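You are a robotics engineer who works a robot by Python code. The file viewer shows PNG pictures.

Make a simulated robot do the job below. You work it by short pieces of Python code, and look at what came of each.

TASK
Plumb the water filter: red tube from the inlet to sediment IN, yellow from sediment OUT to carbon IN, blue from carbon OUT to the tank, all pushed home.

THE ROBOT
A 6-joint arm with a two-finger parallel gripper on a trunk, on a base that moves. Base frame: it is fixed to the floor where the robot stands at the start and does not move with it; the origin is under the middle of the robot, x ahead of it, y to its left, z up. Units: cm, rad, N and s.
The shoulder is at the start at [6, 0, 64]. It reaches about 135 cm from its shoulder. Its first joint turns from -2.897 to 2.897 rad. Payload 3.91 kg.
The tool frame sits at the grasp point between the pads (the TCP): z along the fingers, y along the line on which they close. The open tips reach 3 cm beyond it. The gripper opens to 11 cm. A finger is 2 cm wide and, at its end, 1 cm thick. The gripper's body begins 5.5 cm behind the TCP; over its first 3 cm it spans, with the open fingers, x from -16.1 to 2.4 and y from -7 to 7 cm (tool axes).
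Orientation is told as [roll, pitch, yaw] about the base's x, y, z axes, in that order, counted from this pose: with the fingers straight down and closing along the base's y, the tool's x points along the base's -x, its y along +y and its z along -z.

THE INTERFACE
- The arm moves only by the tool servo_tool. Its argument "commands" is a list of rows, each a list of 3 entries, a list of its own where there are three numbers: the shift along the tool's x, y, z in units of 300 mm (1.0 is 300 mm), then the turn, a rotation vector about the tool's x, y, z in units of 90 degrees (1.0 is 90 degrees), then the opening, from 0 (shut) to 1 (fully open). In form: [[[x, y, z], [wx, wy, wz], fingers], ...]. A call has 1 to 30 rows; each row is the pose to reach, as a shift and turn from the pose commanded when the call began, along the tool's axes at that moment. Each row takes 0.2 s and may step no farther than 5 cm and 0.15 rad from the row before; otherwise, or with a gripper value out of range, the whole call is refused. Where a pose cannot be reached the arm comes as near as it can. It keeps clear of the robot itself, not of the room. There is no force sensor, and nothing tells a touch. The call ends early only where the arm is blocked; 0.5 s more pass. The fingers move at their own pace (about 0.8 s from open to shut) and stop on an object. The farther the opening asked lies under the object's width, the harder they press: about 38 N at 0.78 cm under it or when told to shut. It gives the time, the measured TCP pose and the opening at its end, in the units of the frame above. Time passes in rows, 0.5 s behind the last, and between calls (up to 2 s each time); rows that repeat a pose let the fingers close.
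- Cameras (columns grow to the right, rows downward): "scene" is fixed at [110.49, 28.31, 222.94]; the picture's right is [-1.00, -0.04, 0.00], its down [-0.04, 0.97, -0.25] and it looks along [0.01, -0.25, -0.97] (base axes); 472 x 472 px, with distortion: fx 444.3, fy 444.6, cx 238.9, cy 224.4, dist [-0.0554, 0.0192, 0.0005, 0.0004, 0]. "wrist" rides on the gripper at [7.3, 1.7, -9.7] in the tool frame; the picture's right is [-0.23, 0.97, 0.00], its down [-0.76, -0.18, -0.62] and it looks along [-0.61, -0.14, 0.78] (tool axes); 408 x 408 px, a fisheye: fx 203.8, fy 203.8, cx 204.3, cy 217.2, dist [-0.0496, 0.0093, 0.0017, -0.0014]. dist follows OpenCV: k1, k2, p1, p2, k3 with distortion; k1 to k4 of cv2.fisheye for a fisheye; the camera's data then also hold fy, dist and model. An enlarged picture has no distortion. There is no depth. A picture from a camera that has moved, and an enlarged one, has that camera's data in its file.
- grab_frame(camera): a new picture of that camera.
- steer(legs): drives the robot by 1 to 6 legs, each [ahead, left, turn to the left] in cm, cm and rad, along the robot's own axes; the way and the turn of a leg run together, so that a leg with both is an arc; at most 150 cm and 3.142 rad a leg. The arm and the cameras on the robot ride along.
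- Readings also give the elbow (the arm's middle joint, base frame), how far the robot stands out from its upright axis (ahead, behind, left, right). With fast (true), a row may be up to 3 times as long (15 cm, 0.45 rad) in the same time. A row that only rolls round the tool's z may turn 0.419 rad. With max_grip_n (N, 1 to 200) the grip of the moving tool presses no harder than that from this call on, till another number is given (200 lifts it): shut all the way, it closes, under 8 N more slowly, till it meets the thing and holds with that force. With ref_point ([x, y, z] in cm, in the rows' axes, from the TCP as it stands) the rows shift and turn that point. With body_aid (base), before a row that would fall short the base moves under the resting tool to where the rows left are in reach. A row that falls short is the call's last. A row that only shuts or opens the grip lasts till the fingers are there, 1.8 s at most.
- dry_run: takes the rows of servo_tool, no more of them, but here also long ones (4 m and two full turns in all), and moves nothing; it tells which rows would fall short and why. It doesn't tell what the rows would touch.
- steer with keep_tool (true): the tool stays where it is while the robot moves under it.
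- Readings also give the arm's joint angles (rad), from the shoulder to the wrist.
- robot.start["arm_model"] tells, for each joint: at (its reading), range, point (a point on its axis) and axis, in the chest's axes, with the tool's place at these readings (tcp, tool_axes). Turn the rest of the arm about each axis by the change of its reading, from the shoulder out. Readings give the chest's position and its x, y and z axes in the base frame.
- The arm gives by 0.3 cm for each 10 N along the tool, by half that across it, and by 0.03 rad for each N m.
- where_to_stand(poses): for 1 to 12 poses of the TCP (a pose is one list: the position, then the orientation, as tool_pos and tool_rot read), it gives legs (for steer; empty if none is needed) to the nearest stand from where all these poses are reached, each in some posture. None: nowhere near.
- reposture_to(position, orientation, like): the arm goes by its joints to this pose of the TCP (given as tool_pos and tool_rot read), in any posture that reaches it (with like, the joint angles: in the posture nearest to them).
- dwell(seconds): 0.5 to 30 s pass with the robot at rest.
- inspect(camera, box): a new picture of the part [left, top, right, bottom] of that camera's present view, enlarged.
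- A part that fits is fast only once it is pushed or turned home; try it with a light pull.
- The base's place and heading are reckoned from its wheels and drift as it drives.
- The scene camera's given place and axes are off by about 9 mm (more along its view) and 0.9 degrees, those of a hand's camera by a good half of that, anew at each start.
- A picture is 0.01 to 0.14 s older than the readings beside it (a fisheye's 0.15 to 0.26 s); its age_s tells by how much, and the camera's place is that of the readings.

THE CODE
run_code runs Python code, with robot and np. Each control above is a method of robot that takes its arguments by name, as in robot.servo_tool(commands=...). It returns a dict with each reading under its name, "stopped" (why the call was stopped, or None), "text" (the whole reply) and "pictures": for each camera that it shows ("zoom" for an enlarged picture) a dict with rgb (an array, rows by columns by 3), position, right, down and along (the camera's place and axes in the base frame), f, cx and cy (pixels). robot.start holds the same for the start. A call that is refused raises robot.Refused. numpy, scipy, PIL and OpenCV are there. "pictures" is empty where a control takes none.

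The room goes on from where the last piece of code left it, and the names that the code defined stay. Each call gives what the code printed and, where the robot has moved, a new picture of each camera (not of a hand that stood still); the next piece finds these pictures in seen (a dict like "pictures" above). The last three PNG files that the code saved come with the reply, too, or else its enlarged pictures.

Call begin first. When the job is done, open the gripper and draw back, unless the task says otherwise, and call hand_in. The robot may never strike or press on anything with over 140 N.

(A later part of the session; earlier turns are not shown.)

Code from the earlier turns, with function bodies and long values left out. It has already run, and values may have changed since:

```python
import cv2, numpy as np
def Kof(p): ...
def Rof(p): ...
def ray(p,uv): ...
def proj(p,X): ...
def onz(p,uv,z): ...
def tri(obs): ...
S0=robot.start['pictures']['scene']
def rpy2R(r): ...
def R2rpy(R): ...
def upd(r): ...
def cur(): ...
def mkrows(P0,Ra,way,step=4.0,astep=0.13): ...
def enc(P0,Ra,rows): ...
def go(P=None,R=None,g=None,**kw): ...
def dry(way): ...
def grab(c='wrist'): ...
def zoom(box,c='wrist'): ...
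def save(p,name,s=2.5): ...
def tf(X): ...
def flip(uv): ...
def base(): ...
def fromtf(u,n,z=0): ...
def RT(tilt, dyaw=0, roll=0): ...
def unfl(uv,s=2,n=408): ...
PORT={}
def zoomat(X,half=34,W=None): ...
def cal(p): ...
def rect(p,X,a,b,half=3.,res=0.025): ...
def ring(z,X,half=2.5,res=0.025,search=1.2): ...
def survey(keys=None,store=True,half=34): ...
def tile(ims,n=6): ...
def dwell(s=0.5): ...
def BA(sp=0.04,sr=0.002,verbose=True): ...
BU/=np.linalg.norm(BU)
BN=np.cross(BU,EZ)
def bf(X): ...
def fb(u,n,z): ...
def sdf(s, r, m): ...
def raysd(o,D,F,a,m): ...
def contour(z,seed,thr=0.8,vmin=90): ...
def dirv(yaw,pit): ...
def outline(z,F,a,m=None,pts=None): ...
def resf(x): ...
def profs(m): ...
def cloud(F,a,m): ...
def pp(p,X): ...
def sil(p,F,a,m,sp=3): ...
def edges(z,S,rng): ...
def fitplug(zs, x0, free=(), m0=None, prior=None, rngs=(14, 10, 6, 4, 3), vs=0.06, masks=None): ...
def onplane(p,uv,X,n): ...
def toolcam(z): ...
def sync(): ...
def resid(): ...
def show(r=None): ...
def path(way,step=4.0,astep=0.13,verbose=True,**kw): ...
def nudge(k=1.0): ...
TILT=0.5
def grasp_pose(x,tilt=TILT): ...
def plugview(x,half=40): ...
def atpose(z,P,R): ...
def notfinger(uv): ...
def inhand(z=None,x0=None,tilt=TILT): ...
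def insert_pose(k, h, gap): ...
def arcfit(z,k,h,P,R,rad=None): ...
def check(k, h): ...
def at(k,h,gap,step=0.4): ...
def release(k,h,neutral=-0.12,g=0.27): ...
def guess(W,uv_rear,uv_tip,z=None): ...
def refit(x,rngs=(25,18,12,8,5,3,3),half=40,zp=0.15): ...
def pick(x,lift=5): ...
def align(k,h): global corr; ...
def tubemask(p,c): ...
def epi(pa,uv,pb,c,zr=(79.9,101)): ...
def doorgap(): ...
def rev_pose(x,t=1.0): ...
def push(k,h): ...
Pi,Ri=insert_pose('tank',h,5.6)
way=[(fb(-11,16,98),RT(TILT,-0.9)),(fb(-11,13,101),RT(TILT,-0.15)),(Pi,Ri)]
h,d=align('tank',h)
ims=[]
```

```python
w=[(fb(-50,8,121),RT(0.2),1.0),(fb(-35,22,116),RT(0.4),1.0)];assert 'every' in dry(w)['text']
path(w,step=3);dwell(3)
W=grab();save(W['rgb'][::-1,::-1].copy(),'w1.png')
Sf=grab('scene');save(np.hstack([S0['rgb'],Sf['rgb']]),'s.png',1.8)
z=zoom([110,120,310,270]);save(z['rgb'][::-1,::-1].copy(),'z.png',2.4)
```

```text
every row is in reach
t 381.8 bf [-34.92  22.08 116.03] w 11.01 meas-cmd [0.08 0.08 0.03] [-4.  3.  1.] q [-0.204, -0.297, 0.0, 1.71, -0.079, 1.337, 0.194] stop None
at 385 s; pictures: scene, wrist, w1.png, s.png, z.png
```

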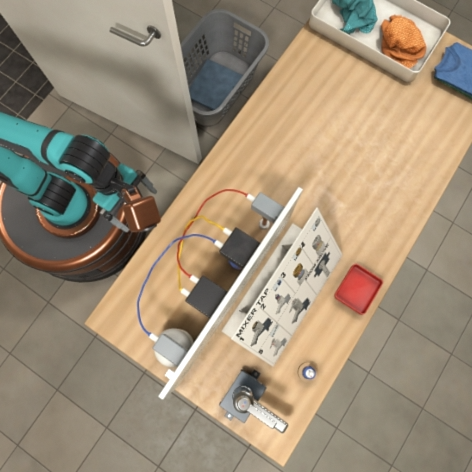

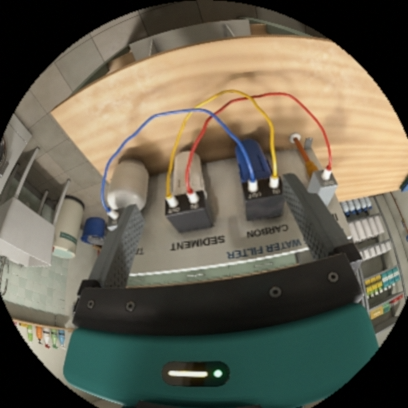

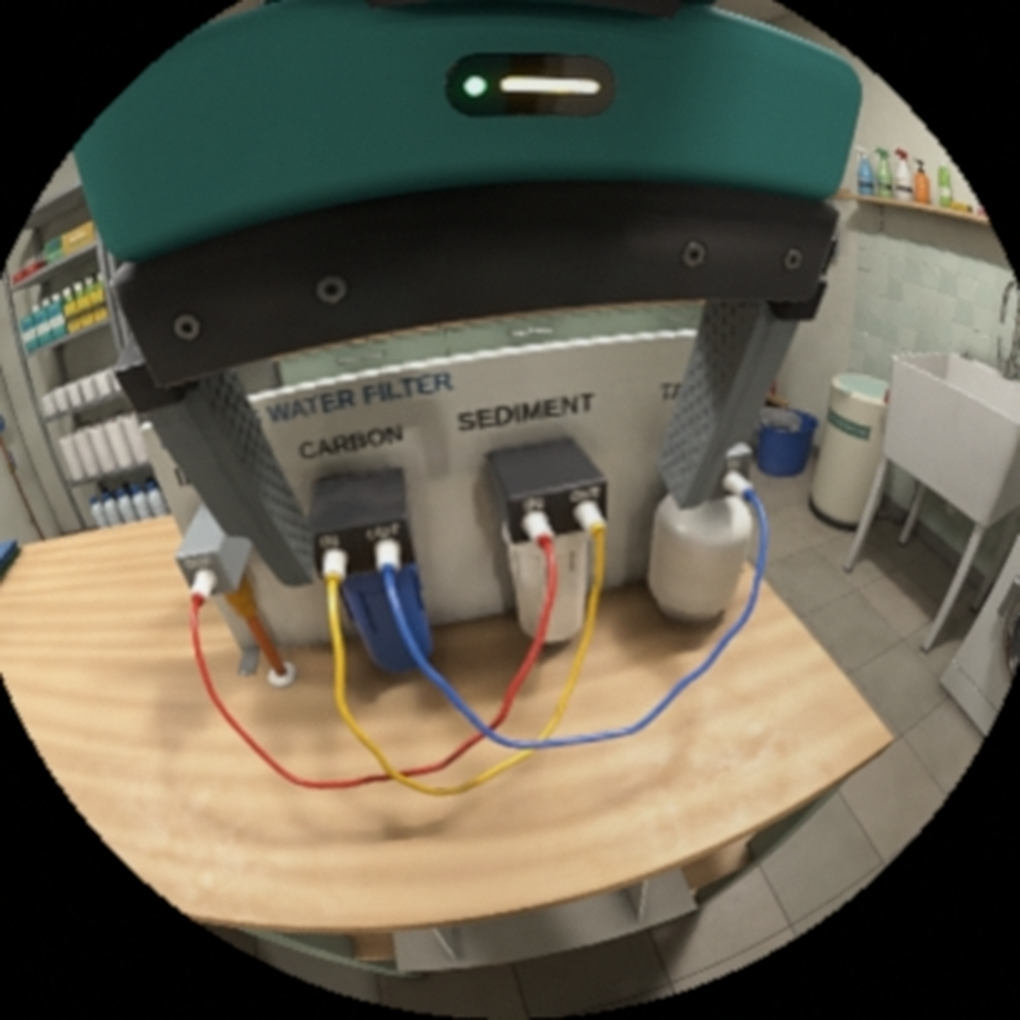

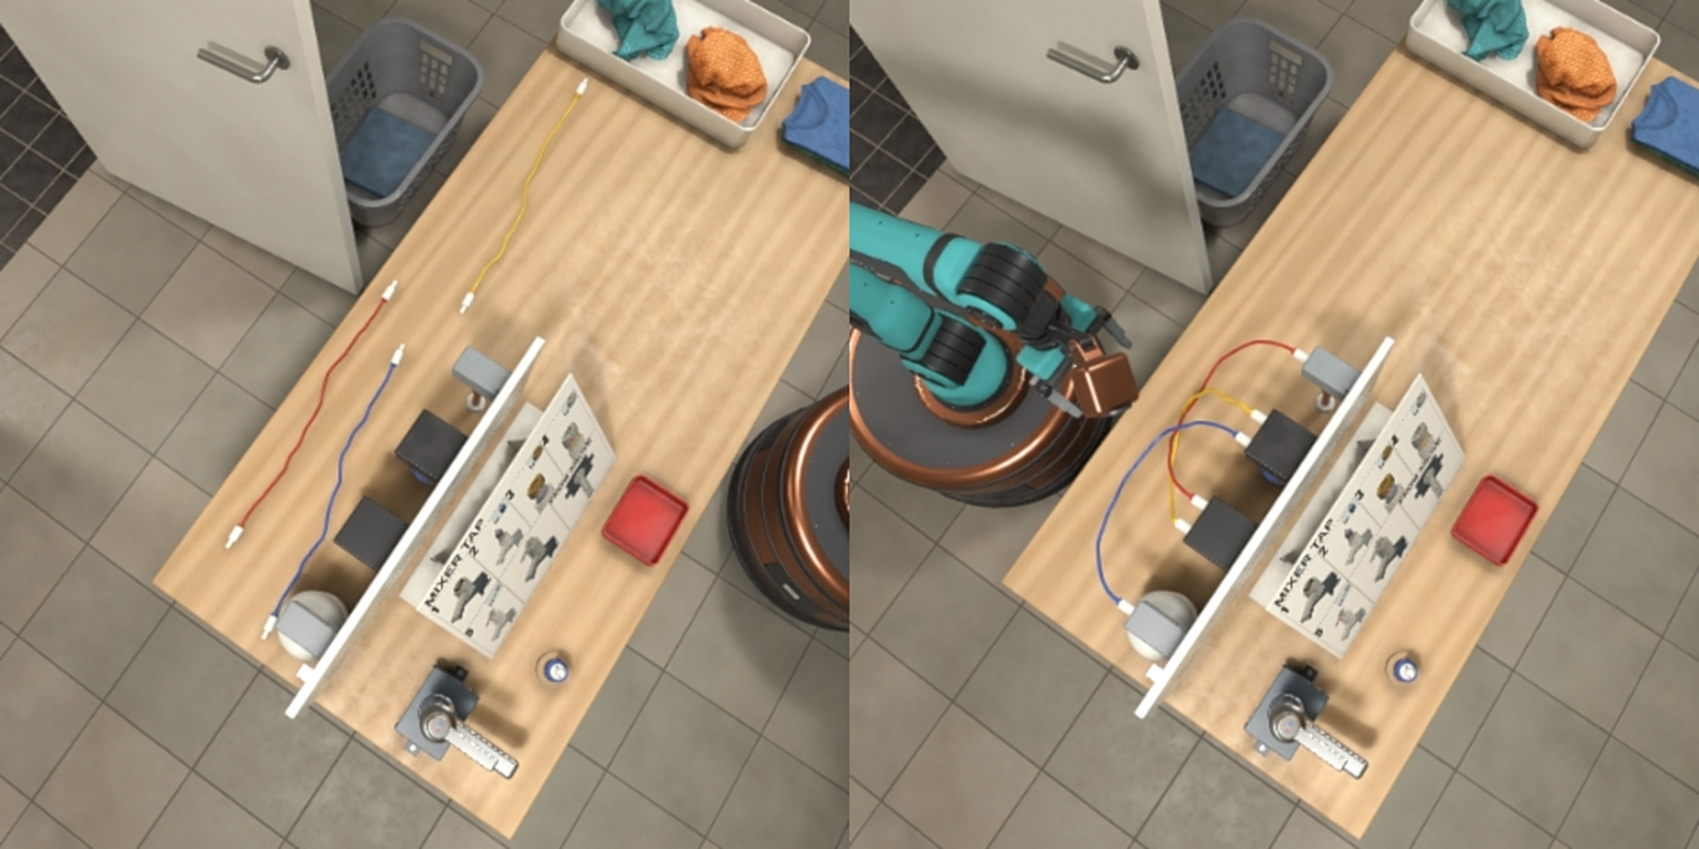

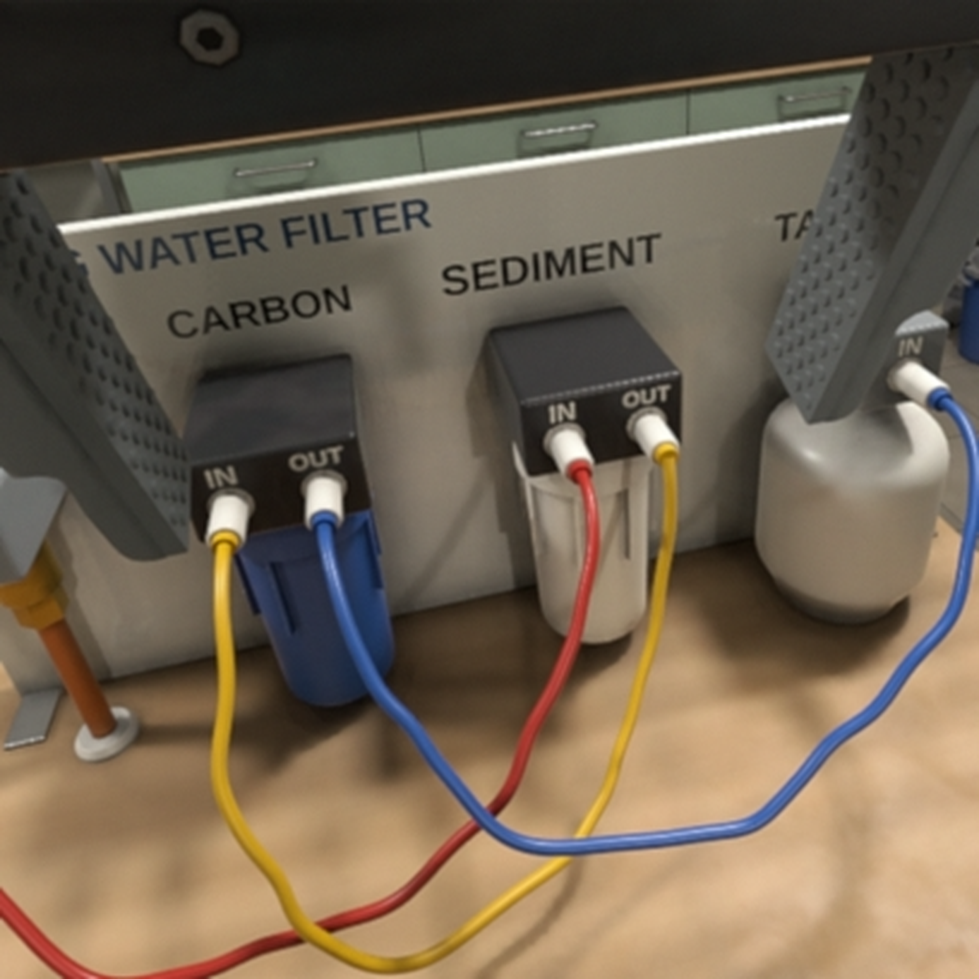

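Request:
hand_in()

```text
Handed in.
```

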